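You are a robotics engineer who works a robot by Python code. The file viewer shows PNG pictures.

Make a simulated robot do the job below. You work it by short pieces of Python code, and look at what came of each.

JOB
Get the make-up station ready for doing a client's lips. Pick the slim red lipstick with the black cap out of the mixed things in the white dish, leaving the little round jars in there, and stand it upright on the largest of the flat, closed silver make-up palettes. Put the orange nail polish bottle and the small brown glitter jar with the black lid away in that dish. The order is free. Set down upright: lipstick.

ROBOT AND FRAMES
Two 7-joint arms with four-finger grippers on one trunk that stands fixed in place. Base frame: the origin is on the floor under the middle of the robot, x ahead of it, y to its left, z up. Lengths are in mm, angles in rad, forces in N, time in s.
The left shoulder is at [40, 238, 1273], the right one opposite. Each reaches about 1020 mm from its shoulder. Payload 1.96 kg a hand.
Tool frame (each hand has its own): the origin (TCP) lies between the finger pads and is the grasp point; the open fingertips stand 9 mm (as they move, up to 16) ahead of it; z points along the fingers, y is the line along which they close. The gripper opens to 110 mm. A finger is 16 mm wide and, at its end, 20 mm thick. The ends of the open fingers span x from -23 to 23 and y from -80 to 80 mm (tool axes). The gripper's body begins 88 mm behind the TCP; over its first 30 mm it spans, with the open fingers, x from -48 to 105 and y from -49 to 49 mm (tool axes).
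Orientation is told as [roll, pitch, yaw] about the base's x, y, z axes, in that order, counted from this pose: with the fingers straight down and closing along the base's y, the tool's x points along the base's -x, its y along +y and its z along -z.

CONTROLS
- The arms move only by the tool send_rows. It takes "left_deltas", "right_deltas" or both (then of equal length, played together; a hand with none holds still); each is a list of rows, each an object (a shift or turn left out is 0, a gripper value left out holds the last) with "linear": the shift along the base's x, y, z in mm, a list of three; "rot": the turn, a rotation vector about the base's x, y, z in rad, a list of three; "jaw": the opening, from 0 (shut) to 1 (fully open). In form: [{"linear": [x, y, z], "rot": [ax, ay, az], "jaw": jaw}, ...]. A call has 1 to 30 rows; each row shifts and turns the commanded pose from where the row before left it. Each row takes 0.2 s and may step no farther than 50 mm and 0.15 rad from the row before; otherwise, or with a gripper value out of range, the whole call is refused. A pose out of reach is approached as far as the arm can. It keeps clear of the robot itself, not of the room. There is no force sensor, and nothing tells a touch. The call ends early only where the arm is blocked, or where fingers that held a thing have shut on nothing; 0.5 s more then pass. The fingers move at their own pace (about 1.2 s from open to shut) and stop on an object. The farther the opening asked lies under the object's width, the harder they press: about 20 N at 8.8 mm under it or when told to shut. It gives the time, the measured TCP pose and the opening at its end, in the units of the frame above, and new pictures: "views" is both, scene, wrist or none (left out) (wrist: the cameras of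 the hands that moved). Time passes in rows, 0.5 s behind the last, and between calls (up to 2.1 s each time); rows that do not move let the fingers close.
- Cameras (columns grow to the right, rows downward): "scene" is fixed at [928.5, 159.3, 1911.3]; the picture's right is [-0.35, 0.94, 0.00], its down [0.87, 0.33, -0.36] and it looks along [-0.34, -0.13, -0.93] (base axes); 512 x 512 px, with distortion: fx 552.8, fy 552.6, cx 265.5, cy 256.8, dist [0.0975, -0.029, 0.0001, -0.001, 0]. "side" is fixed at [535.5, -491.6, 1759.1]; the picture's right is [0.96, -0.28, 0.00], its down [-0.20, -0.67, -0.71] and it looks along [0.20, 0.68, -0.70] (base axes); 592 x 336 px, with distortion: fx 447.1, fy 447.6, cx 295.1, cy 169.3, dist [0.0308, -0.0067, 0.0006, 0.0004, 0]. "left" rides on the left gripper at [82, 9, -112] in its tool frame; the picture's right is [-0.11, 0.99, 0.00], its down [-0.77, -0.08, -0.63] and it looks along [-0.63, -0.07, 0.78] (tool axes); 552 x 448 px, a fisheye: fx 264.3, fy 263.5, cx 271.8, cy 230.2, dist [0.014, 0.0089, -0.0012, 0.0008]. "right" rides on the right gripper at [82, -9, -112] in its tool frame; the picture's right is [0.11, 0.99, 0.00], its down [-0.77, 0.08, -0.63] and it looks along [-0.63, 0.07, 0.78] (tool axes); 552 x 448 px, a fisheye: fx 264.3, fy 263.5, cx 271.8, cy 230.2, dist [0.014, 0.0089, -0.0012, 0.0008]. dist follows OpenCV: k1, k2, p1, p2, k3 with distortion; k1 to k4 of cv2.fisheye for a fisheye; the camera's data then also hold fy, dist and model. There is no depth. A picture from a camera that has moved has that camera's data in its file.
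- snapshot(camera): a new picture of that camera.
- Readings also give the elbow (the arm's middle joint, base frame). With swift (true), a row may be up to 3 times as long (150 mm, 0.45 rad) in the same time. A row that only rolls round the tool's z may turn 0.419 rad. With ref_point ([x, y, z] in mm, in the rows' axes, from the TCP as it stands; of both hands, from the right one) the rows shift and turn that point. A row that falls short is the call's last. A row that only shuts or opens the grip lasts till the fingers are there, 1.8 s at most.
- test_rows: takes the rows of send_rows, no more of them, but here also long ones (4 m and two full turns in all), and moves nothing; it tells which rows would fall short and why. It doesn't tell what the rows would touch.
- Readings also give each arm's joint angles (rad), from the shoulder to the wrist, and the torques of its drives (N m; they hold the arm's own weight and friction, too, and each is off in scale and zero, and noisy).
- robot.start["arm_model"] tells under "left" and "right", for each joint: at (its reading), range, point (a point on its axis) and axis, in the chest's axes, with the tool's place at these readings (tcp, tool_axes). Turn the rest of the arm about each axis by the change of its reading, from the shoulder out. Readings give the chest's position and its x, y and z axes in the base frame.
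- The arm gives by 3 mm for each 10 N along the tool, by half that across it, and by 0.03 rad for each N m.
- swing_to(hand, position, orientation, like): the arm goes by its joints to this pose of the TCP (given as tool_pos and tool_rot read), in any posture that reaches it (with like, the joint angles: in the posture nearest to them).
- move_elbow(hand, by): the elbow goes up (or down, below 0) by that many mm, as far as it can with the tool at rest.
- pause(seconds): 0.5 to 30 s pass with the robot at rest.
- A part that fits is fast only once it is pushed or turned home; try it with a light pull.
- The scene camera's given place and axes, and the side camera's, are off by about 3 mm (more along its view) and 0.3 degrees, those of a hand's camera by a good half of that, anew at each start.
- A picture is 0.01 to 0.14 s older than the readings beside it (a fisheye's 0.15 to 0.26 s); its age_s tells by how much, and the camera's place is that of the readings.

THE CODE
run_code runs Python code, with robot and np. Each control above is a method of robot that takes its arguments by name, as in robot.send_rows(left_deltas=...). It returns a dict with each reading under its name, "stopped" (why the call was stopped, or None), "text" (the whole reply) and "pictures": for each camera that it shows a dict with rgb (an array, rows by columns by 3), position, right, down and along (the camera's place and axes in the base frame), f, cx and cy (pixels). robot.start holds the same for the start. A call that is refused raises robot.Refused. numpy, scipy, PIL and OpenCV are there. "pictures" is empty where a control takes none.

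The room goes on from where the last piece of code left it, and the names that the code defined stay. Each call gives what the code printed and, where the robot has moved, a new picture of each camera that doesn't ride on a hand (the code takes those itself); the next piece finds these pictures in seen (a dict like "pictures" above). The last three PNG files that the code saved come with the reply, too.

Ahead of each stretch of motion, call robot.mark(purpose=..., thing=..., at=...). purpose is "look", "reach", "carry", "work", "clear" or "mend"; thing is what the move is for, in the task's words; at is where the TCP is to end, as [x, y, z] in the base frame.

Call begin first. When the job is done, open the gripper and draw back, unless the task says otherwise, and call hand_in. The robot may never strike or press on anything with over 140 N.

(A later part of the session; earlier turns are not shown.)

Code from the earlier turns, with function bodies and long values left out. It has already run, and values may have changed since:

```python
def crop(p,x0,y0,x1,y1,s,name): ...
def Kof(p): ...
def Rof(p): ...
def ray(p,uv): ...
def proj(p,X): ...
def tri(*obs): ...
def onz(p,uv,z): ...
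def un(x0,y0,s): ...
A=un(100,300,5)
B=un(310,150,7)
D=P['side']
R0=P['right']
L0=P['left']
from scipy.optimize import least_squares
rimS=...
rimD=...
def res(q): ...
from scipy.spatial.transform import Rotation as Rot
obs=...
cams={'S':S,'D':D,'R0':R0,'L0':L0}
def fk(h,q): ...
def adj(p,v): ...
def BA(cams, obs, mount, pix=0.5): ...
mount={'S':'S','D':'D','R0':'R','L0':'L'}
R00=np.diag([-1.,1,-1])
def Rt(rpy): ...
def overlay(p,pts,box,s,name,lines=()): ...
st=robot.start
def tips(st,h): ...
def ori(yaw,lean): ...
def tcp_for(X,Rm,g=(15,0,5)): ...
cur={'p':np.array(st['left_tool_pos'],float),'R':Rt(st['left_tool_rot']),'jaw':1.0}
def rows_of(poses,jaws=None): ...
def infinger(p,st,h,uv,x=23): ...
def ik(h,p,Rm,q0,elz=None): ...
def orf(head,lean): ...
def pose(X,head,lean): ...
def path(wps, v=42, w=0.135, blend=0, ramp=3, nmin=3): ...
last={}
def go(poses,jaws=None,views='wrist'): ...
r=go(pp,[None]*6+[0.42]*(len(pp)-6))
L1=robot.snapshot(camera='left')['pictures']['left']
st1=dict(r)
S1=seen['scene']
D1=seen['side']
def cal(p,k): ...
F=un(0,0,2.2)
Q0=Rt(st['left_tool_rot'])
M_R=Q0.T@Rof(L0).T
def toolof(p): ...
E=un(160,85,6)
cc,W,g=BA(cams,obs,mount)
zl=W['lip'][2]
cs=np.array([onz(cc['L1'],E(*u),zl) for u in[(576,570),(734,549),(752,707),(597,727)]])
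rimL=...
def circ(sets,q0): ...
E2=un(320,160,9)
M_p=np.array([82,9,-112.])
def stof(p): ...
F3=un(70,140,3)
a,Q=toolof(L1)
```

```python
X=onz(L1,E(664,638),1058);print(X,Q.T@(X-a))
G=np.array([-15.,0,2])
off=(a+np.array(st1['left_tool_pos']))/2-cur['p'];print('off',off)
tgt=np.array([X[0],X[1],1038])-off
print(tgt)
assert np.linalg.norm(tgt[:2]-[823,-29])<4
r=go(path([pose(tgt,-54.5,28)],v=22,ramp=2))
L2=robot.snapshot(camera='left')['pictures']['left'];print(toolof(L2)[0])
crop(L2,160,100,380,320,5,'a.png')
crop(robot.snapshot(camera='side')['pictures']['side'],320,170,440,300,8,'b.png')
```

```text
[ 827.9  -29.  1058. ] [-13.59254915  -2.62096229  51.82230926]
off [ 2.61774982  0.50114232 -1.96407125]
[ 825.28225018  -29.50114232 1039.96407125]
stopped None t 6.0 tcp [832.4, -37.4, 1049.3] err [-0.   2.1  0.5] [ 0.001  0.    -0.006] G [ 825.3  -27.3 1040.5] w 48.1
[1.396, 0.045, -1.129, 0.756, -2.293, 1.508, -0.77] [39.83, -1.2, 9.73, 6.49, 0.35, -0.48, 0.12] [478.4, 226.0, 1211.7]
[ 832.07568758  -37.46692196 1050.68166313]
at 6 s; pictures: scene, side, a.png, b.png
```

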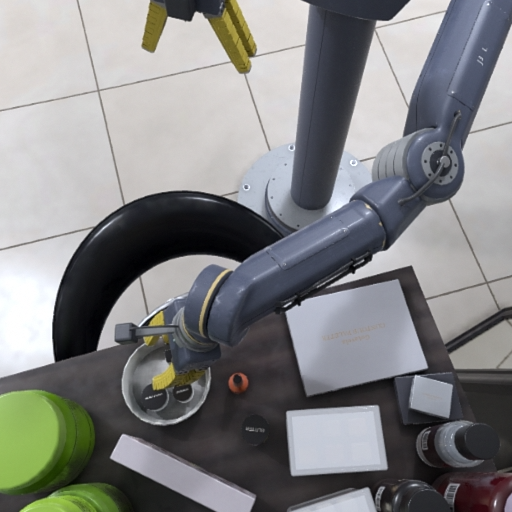

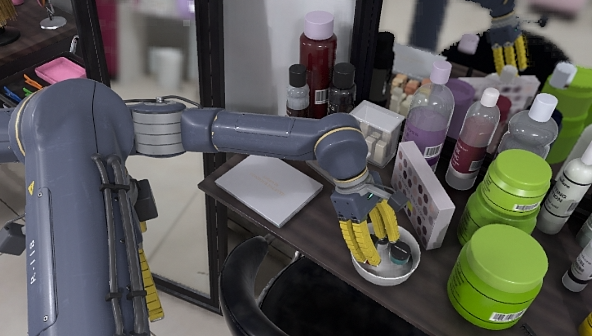

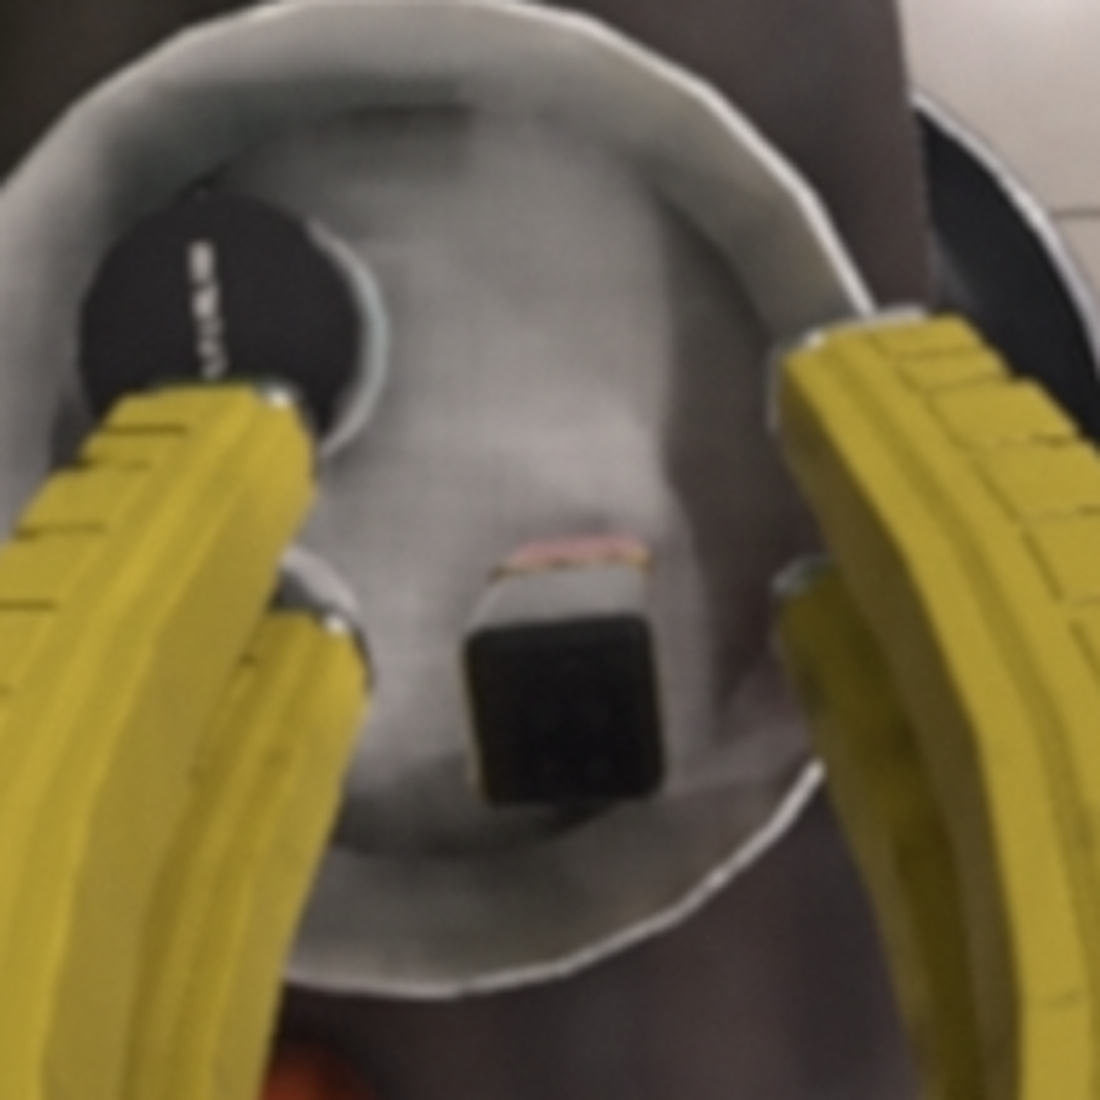

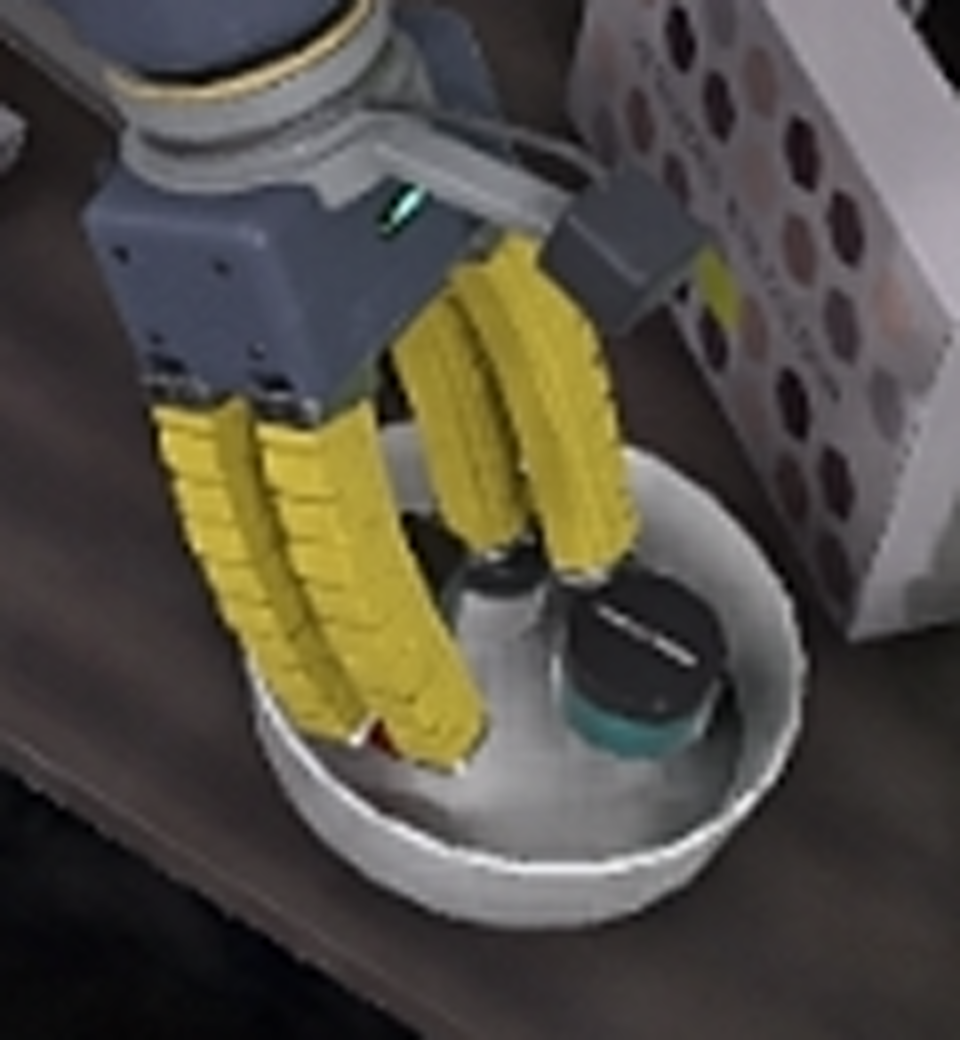

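```python
H=un(160,100,5)
a,Q=toolof(L2);Gw=a+Q@G
def fc(v,head): h=np.radians(head);return np.array([v[0]*np.cos(h)+v[1]*np.sin(h),-v[0]*np.sin(h)+v[1]*np.cos(h),v[2]]).round(1)
for z in (1055,1058,1061):
    cs=np.array([onz(L2,H(*u),z) for u in[(465,632),(648,612),(667,794),(484,808)]])
    c1=np.array([onz(L1,E(*u),z) for u in[(576,570),(734,549),(752,707),(597,727)]])
    print(z,cs.mean(0),fc(cs.mean(0)-Gw,-54.5),np.mean([np.linalg.norm(cs[i]-cs[i-1]) for i in range(4)]),np.mean([np.linalg.norm(c1[i]-c1[i-1]) for i in range(4)]),[np.degrees(np.arctan2(*(cs[i]-cs[i-1])[1::-1])).round(1) for i in range(4)])
overlay(L2,[a+Q@[x,y,2] for x in(-23,-7,7,23) for y in(-24,24)]+[Gw,Gw+[0,0,1058-Gw[2]]],(160,100,380,320),5,'a.png')
```

```text
1055 [ 825.475  -27.45  1055.   ] [ 0.4  0.4 13.1] 19.24066331404548 19.303812969847847 [np.float64(-55.2), np.float64(-143.6), np.float64(126.5), np.float64(35.2)]
1058 [ 825.75   -28.175 1058.   ] [ 1.1  0.2 16.1] 18.839504761138798 19.01316131649801 [np.float64(-55.0), np.float64(-143.3), np.float64(126.3), np.float64(35.4)]
1061 [ 825.975  -28.875 1061.   ] [ 1.8 -0.  19.1] 18.41551807549593 18.728285974471213 [np.float64(-55.3), np.float64(-143.3), np.float64(126.3), np.float64(35.1)]
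at 6 s; pictures: a.png
```

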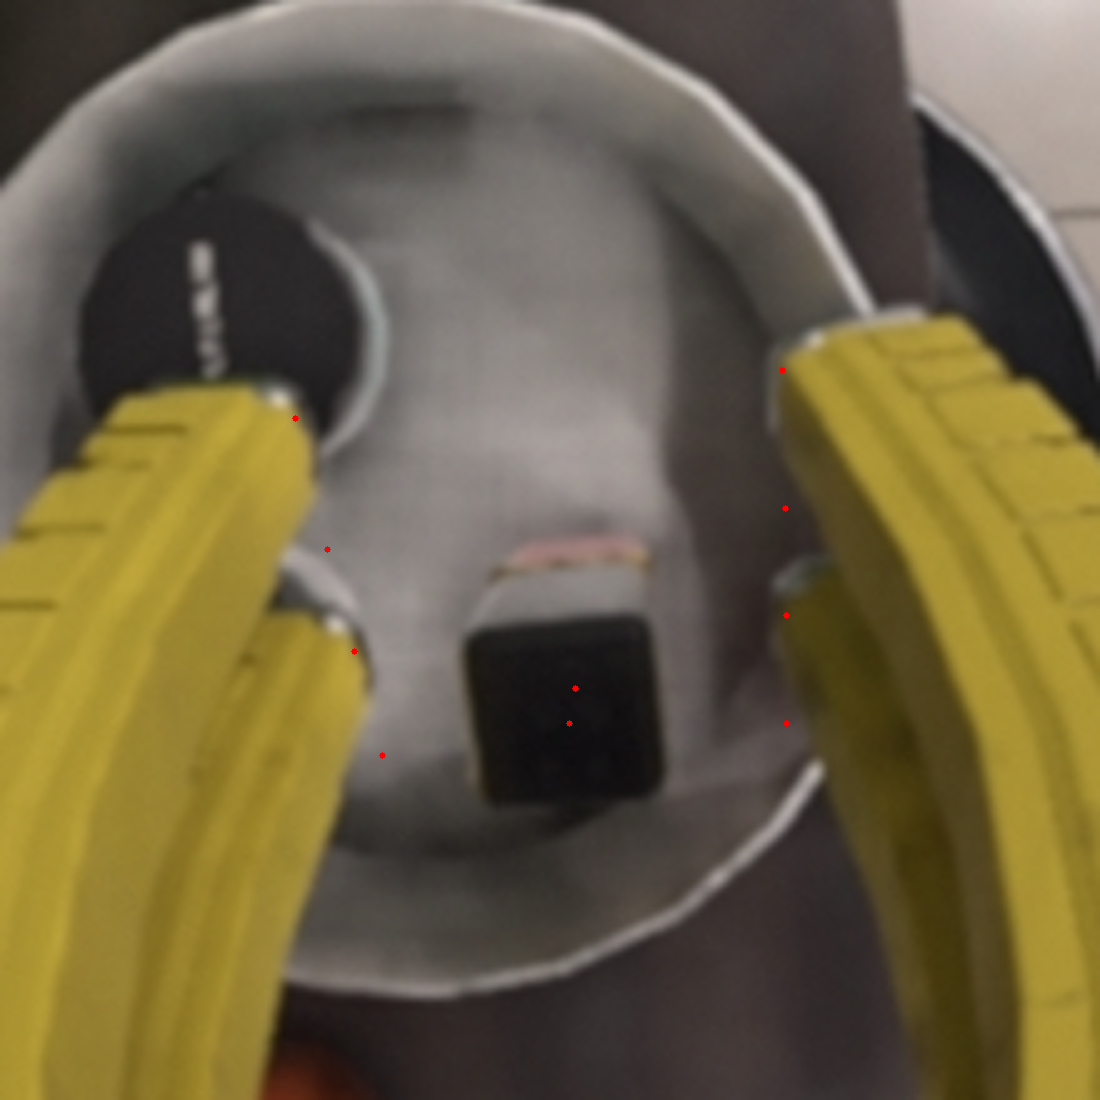

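```python
r=go([(cur['p'],cur['R'])],[0.0])
L3=robot.snapshot(camera='left')['pictures']['left'];print(toolof(L3)[0]);st3=dict(r);p_grasp=cur['p'].copy()
crop(L3,160,100,380,320,5,'a.png')
crop(robot.snapshot(camera='side')['pictures']['side'],320,170,440,300,8,'b.png')
crop(robot.snapshot(camera='right')['pictures']['right'],220,250,380,380,7,'c.png')
```

```text
stopped None t 7.1 tcp [833.2, -37.0, 1050.2] err [0.8 2.5 1.4] [ 0.002  0.002 -0.001] G [ 826.1  -27.  1041.4] w 19.2
[1.398, 0.045, -1.129, 0.759, -2.295, 1.508, -0.763] [38.72, -0.93, 9.21, 6.25, 0.37, -0.35, 0.18] [477.2, 232.0, 1208.9]
[ 832.53334439  -37.35922667 1050.78103475]
at 7 s; pictures: scene, side, a.png, b.png, c.png
```

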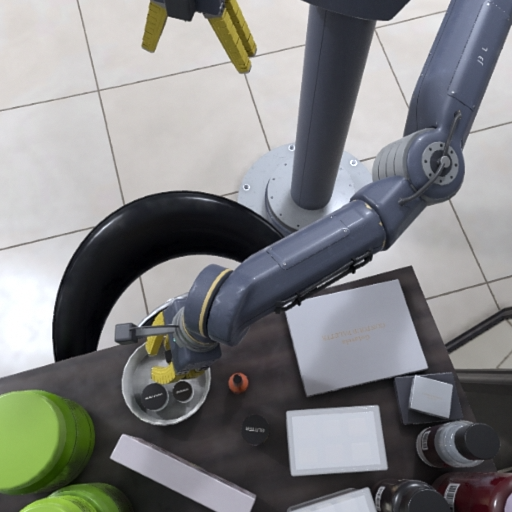

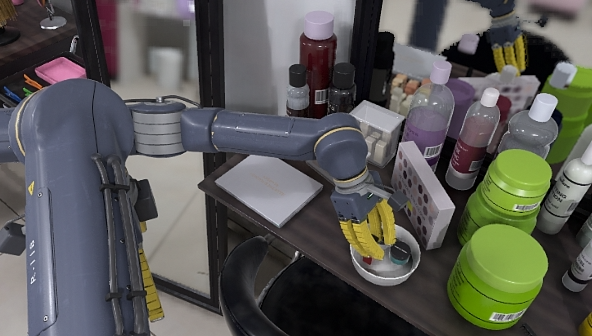

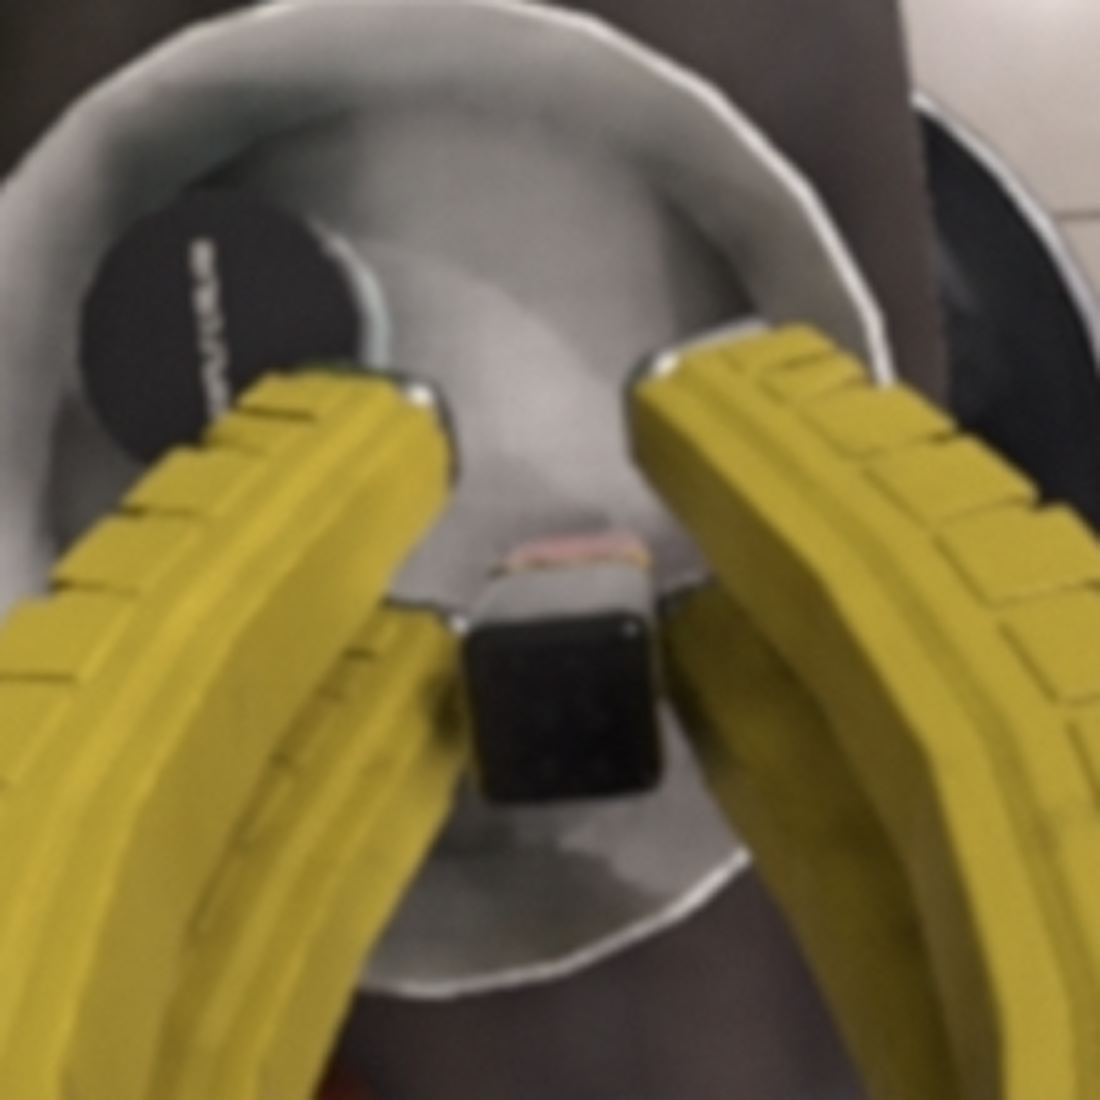

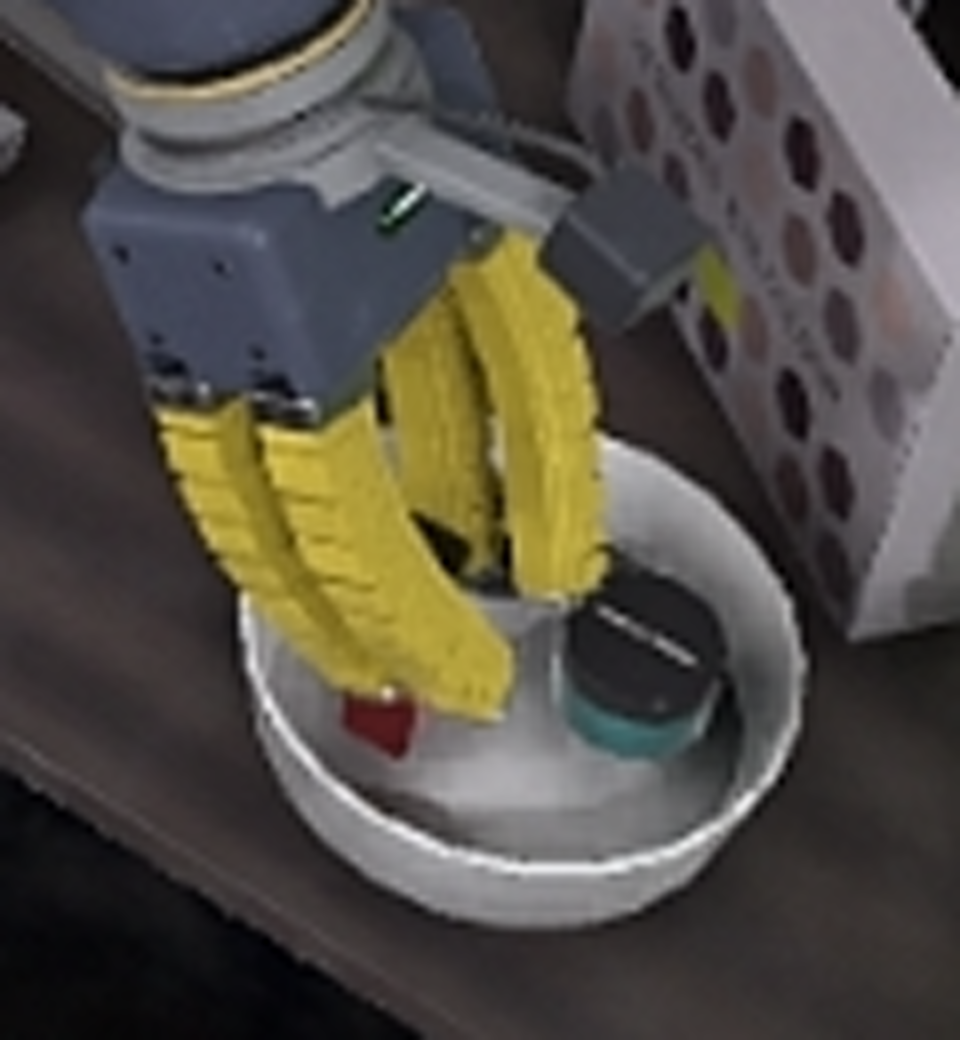

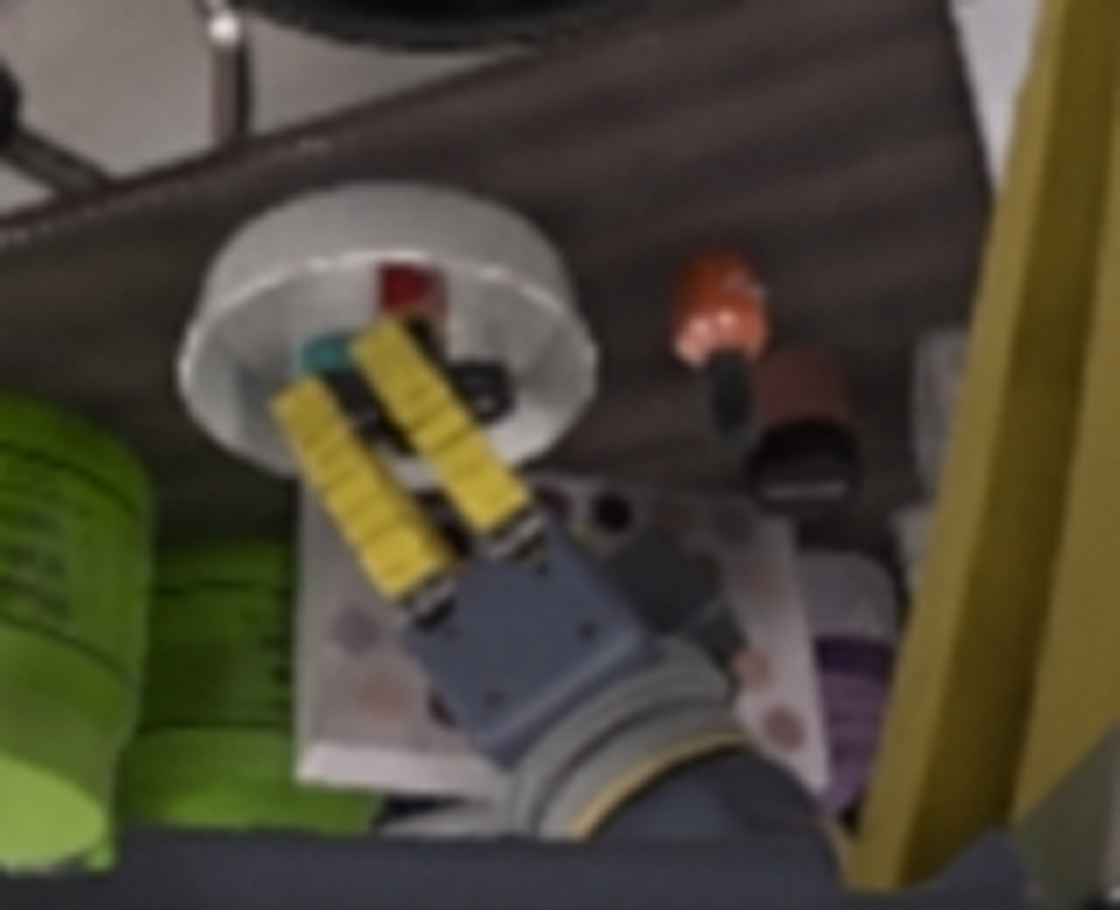

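```python
print(onz(L0,(328,70),0),onz(L0,(388,8),0),onz(R0,(378,107),0),onz(R0,(447,68),0))
print(onz(cc['D'],(218,312),0),onz(cc['D'],(155,287),0),onz(cc['S'],(510,310),0),onz(L0,(390,118),0),onz(L0,(352,135),0))
for hd in(-54.5,-40,-25):
    q,e,el=ik('left',*pose((685,222,1070),hd,28),np.array(last['left_joint angles']),1230);print(q.round(2),el.round(),fk('left',q)[2][5].round())
crop(L0,250,0,552,400,3,'a.png');crop(D,100,0,400,336,3,'b.png')
```

```text
[498.7 481.    0. ] [135.7 769.3   0. ] [498.6 468.9   0. ] [136.2 790.8  -0. ]
[484.3 496.4   0. ] [237.3 693.8   0. ] [128.9 794.3  -0. ] [728.4 849.5   0. ] [846.3 640.    0. ]
[ 1.42  0.78 -1.31  1.62 -2.04  1.47 -0.56] [ 375.  526. 1230.] [ 630.  299. 1280.]
[ 1.42  0.78 -1.32  1.7  -2.19  1.48 -0.22] [ 374.  527. 1230.] [ 612.  283. 1280.]
[ 1.42  0.77 -1.33  1.75 -2.36  1.55  0.09] [ 378.  522. 1230.] [ 599.  262. 1280.]
at 7 s; pictures: a.png, b.png
```

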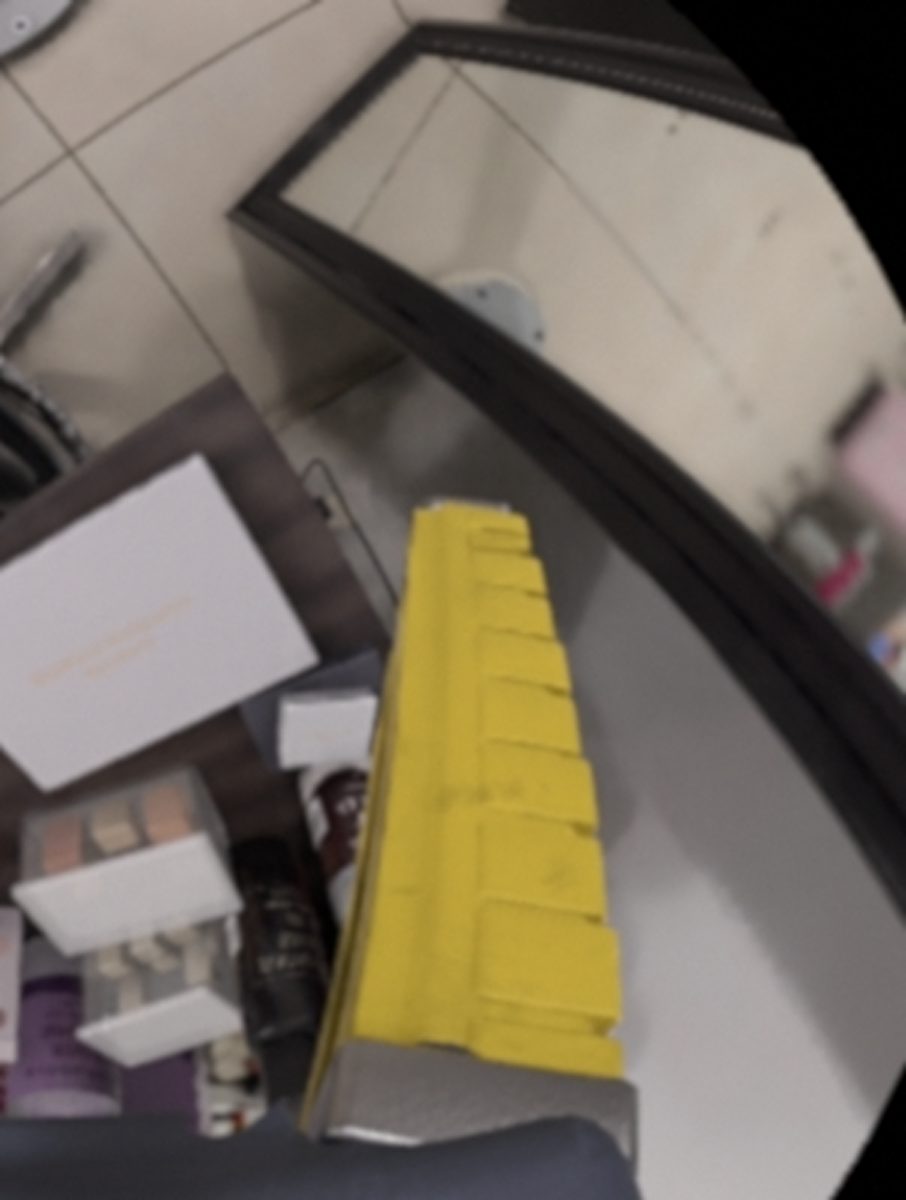

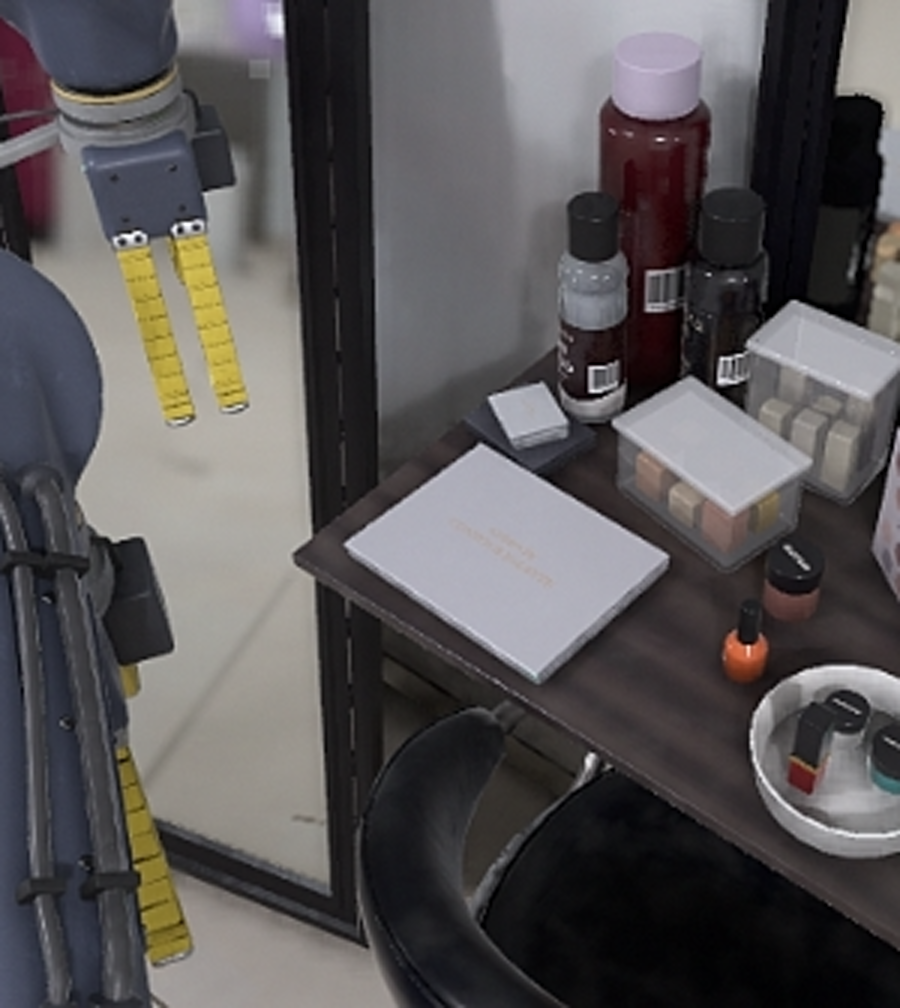

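```python
def plane(p,f,us):
    ds=np.array([ray(p,f(*u))[1] for u in us]);n=np.linalg.svd(ds)[2][-1];return n,n@p['position']
n1,d1=plane(cc['D'],un(100,0,3),[(283,0),(305,450),(329,895)])
n2,d2=plane(cc['L0'],un(250,0,3),[(280,192),(545,360),(740,522),(906,690)])
for z in(0,500,1000,1200,1400):
    xy=np.linalg.solve([n1[:2],n2[:2]],[d1-n1[2]*z,d2-n2[2]*z]);print(z,xy.round(),xy@[.635,.772])
for X in[(685,222),(690,205),(695,195)]:
    q,e,el=ik('left',*pose((*X,1070),-45,28),np.array(last['left_joint angles']),1230);print(X,el.round(),el[:2]@[.635,.772])
```

```text
0 [453. 527.] 694.2843851118839
500 [514. 600.] 789.9269542207215
1000 [575. 674.] 885.5695233295589
1200 [600. 703.] 923.8265509730938
1400 [624. 733.] 962.083578616629
(685, 222) [ 374.  527. 1230.] 644.5303642525571
(690, 205) [ 384.  516. 1230.] 641.6433051840471
(695, 195) [ 390.  507. 1230.] 639.3496179051301
at 7 s; pictures: none, as the robot has not moved
```

```python
robot.mark(purpose='carry',thing='lipstick onto the largest silver palette',at=[float(a) for a in pose((682,226,1050),-54.5,28)[0]])
g0=cur['p']+cur['R']@G
pp=path([pose(g0+[0,0,75],-54.5,28),pose((696,200,1112),-54.5,28),pose((682,226,1070),-54.5,28)],v=36,blend=0.8)
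print(len(pp))
r=go(pp)
L4=robot.snapshot(camera='left')['pictures']['left'];print(toolof(L4)[0]);st4=dict(r)
D4=robot.snapshot(camera='side')['pictures']['side'];R4=robot.snapshot(camera='right')['pictures']['right']
crop(L4,0,0,552,448,2.2,'a.png')
crop(D4,210,120,330,240,9,'b.png')
crop(R4,330,190,480,340,7,'c.png')
```

```text
14
stopped None t 10.4 tcp [689.8, 215.0, 1077.4] err [ 0.7 -1.  -1.4] [ 0.002  0.002 -0.001] G [ 682.7  225.  1068.6] w 18.8
[1.239, 0.731, -1.025, 1.63, -2.25, 1.698, -0.672] [32.39, 3.63, 13.39, 4.55, 0.26, -0.41, 0.14] [374.7, 511.9, 1176.6]
[ 690.11354125  215.8362116  1078.25011088]
at 10 s; pictures: scene, side, a.png, b.png, c.png
```

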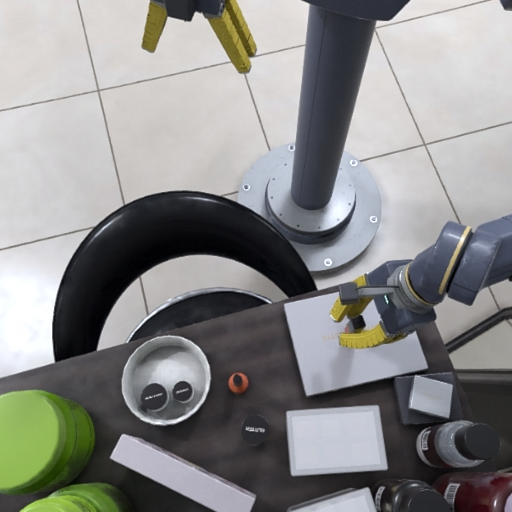

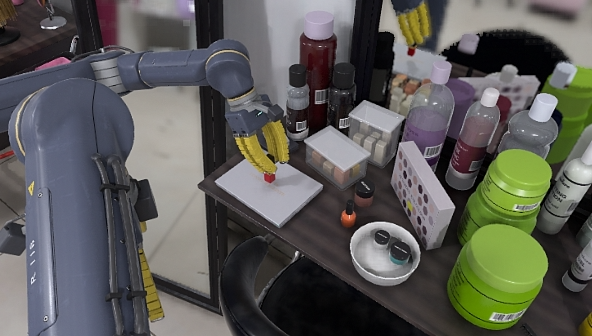

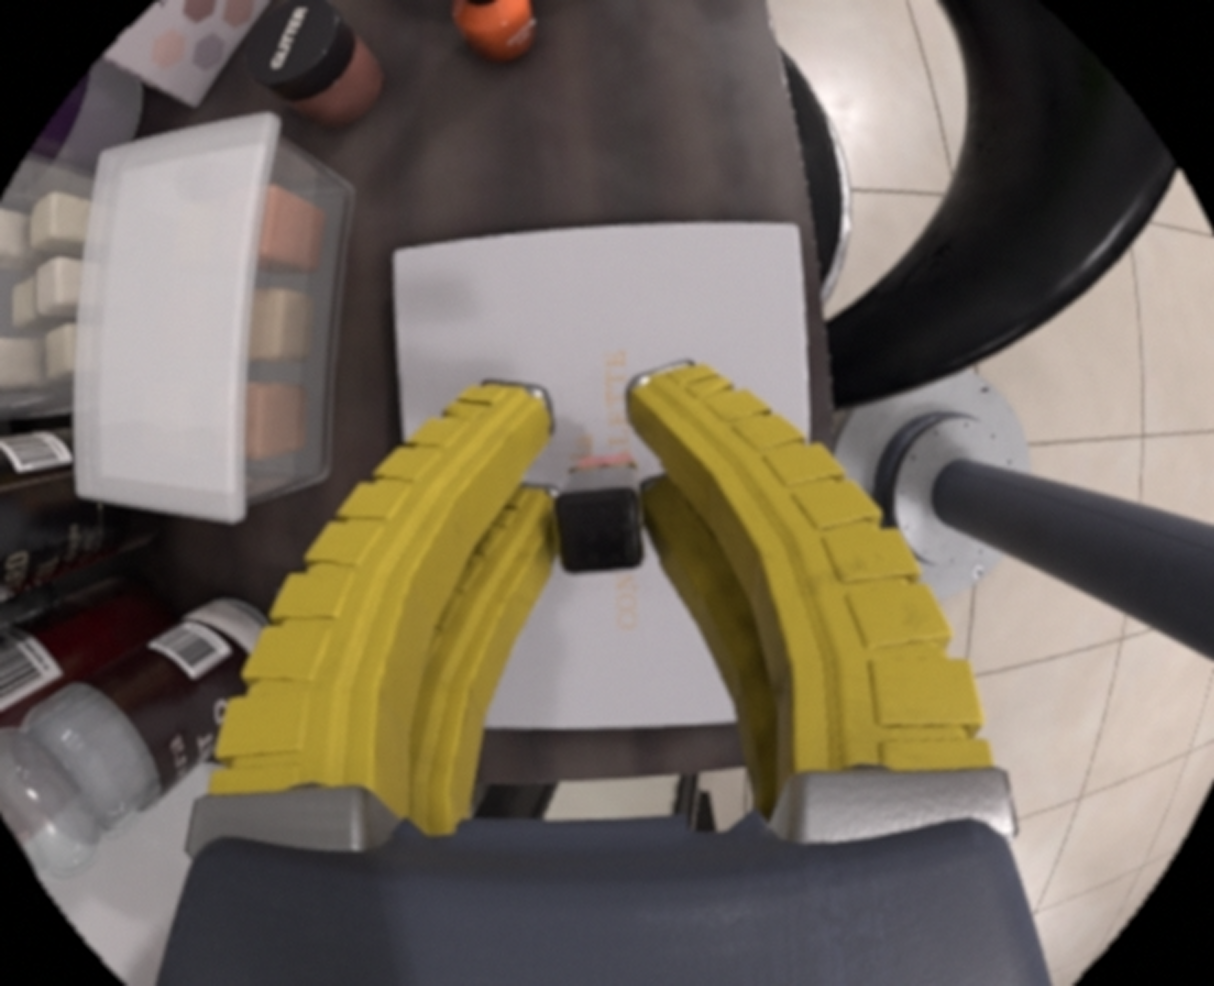

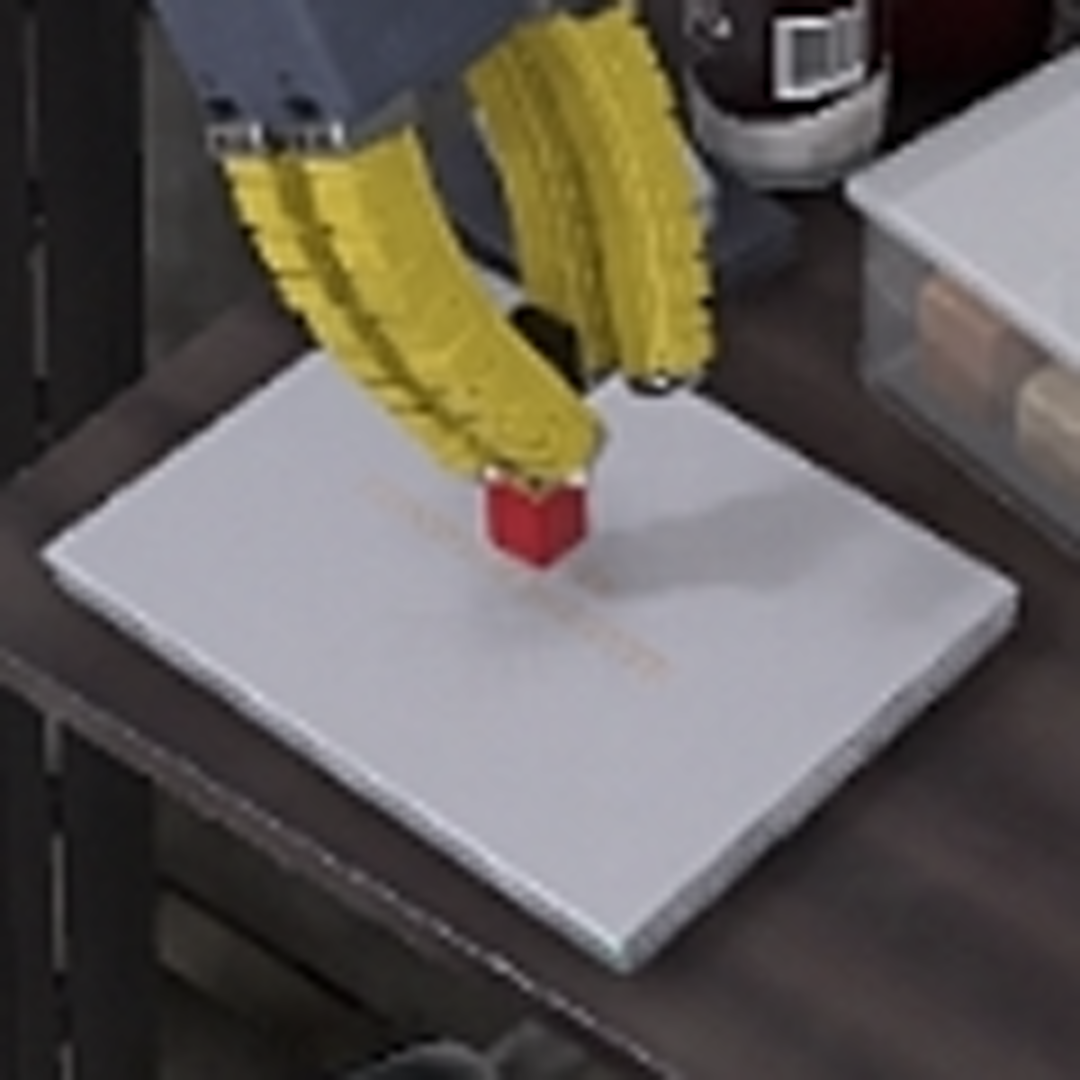

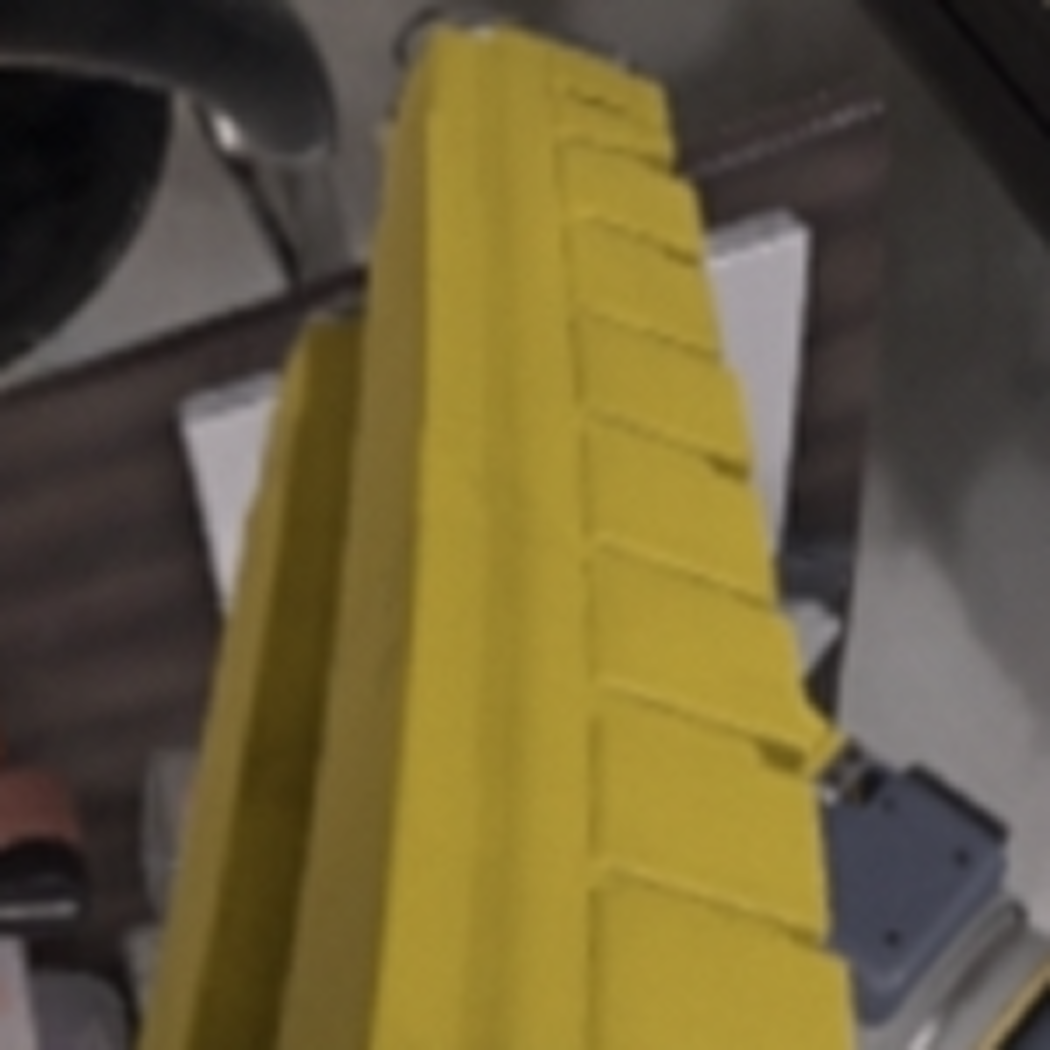

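```python
cams['L4']=L4;mount['L4']='L';cams['L2']=L2;mount['L2']='L'
obs['lip'].append(('L2',H(566,711)))
obs['p1'].append(('L4',F(798,224)));obs['p4'].append(('L4',F(394,251)))
obs['cb1'].append(('L4',F(272,111)));obs['cb2'].append(('L4',F(236,522)));obs['gl'].append(('L4',F(289,38)))
obs['cb3']=[('S',(387,469)),('D',un(250,0,3)(239,377)),('L4',F(75,494))]
obs['cb4']=[('S',(290.7,475.5)),('D',un(250,0,3)(361,461)),('L4',F(101,151))]
cc,W,g=BA(cams,obs,mount)
J=un(210,120,9)
def zat(p,uv,xy):
    o,d=ray(p,uv);t=((np.array(xy)-o[:2])@d[:2])/(d[:2]@d[:2]);X=o+t*d;return X.round(1),np.linalg.norm(X[:2]-xy).round(1)
f_=np.array([np.cos(np.radians(-54.5)),np.sin(np.radians(-54.5))]);c_=np.array([-f_[1],f_[0]])
print('in dish',zat(cc['D'],B(420,803),W['lip'][:2]+9*f_-9*c_))
dl=cc['L4']['position']-cc['L2']['position'];top=onz(cc['L4'],F(599,530),W['lip'][2]+dl[2]);print(dl,top)
print('now',zat(cc['D'],J(542,569),top[:2]+9*f_-9*c_))
crop(L4,160,100,380,320,5,'a.png')
```

```text
D [-0.9  0.2 -0.2  0.4 -0.1  0.5]
L [ 0.8  0.8  0.8 -0.   0.3 -0.7]
R [ 0.3  0.1  0.1  0.1  0.4 -0.1]
S [ 0.1  1.1 -0.8 -0.9  1.3  0. ]
lip [ 824.7  -28.  1058.2] S[0.2 0.1] D[-0.4  0.3] R0[-0.2  0.5] L1[0.1 0. ] L2[-0.1 -0.1]
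pol [ 821.8   79.5 1047.3] S[0.4 0.2] D[-0.2  0.5] R0[ 0.1 -0.2] L0[-0.4  0.6]
gl [ 880.8  130.4 1029.1] S[-0.  -0.4] D[0.3 0.3] R0[0.1 0.1] L0[ 0.4 -1.1] L4[-0.4 -0.2]
js [ 865.5    1.6 1015.3] S[ 0.1 -0.1] D[0.1 0. ]
jb [ 888.   -37.6 1010.3] S[0.2 0. ] D[-0.1 -0. ] L1[ 0.  -0.2]
bx1 [ 952.2  -34.7 1107. ] S[-0.3 -0.2] D[-0.2  0.4] R0[ 0.3 -0.4] L1[-0.3  0. ]
bx2 [ 985.1  -36.7 1108.4] S[0.2 0. ] D[ 0.3 -0.7] R0[-0.2 -0. ] L1[ 0.2 -0. ]
cb1 [ 841.6  165.9 1054.1] S[0.1 0.1] D[ 0.3 -0.5] L0[-0.4  0.4] L4[0.3 0.2]
cb2 [ 784.6  291.9 1053.8] S[-0.2  0.2] D[-0.2 -0.1] L0[0.3 0.7] L4[ 0.3 -0. ]
p1 [670.1 103.3 997. ] S[-0.2  0.1] D[-0.4  0.3] L0[0.2 0.2] L4[-0.1  0. ]
p2 [558.2 274.6 996.9] S[ 0.3 -0.1] D[ 0.1 -0.1] L0[-0.3  0.1]
p3 [689.2 360.6 997.1] S[0.3 0.3] D[-0.2  0.4] L0[-0.3 -0.1]
p4 [801.1 189.2 996.9] S[-0.1 -0.3] D[-0.1 -0.5] L0[-0.1 -0.8] L4[-0.4 -0.1]
tb [518.6 290.6 981.3] S[-0.6 -0.2] D[ 0.3 -0.1] L0[ 0.6 -0.2]
bx3 [ 962.2  162.2 1110.1] S[-1.1  0.7] D[-1.2  0.2] L1[0.1 0.4]
cb3 [ 865.4  327.5 1055.3] S[ 0.1 -0.1] D[ 0.5 -0.4] L4[ 0.2 -0. ]
cb4 [ 922.   202.1 1054.1] S[ 0.5 -0.1] D[ 0.7 -0.1] L4[ 0.1 -0.1]
in dish (array([822.3, -40.3, 987.5]), np.float64(0.4))
[-142.83826623  252.98828601   26.78160387] [ 682.4  224.3 1085. ]
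now (array([ 679.1,  212. , 1016.8]), np.float64(1.2))
at 10 s; pictures: a.png
```

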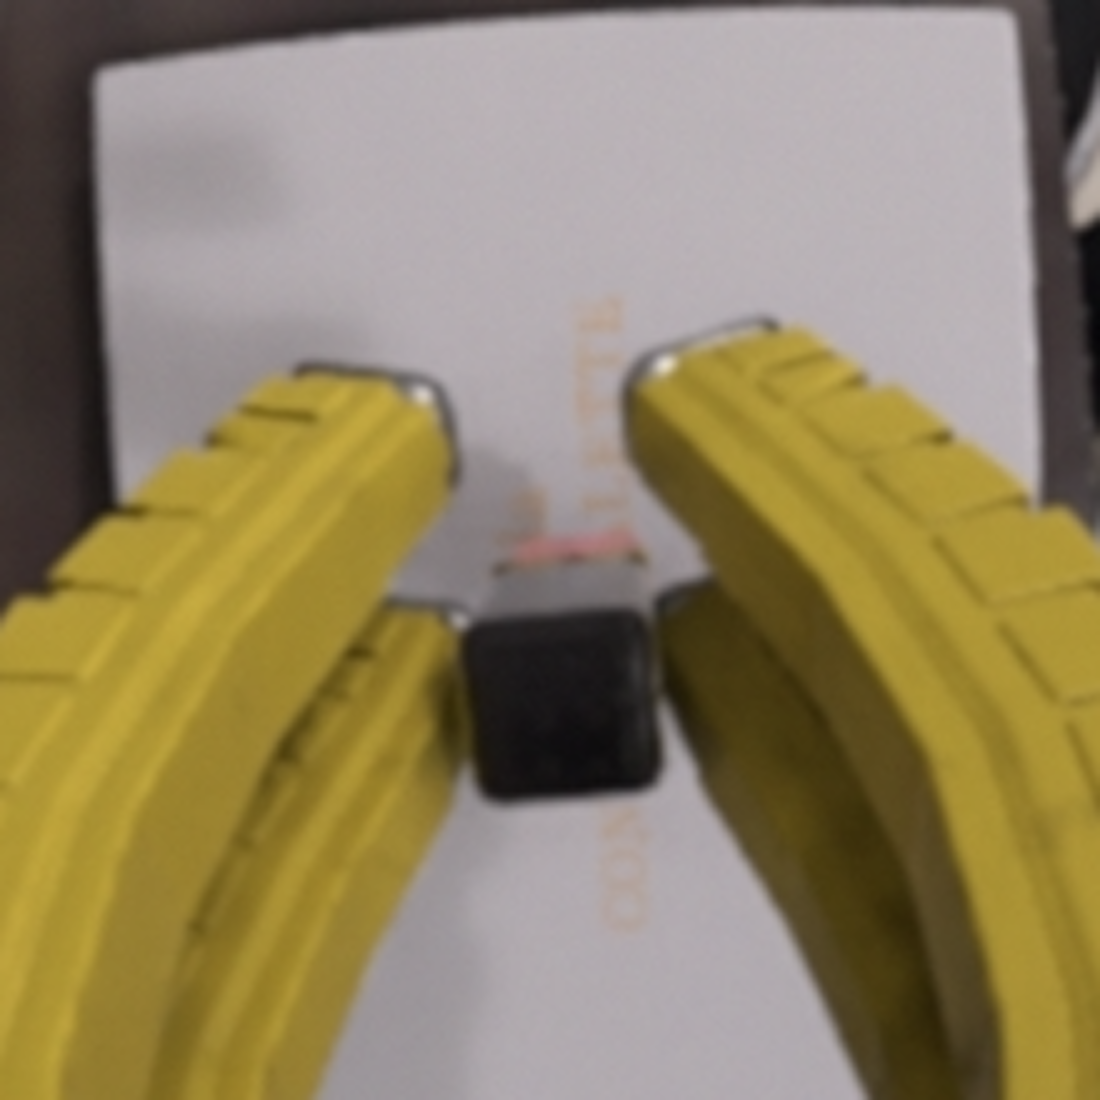

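```python
r=go(path([pose((682,226,1051.3),-54.5,28)],v=9,ramp=2))
L5=robot.snapshot(camera='left')['pictures']['left'];print(toolof(L5)[0]);st5=dict(r)
D5=robot.snapshot(camera='side')['pictures']['side']
crop(L5,160,100,380,320,5,'a.png')
crop(D5,210,120,330,240,9,'b.png')
```

```text
stopped None t 11.8 tcp [689.7, 216.7, 1060.1] err [ 0.6  0.7 -0. ] [ 0.002  0.002 -0.001] G [ 682.6  226.7 1051.3] w 19.2
[1.213, 0.733, -1.026, 1.627, -2.251, 1.67, -0.67] [29.79, 4.0, 11.94, 3.85, 0.09, -0.26, 0.16] [371.6, 515.1, 1165.5]
[ 689.94468812  216.46528253 1061.96145989]
at 12 s; pictures: scene, side, a.png, b.png
```

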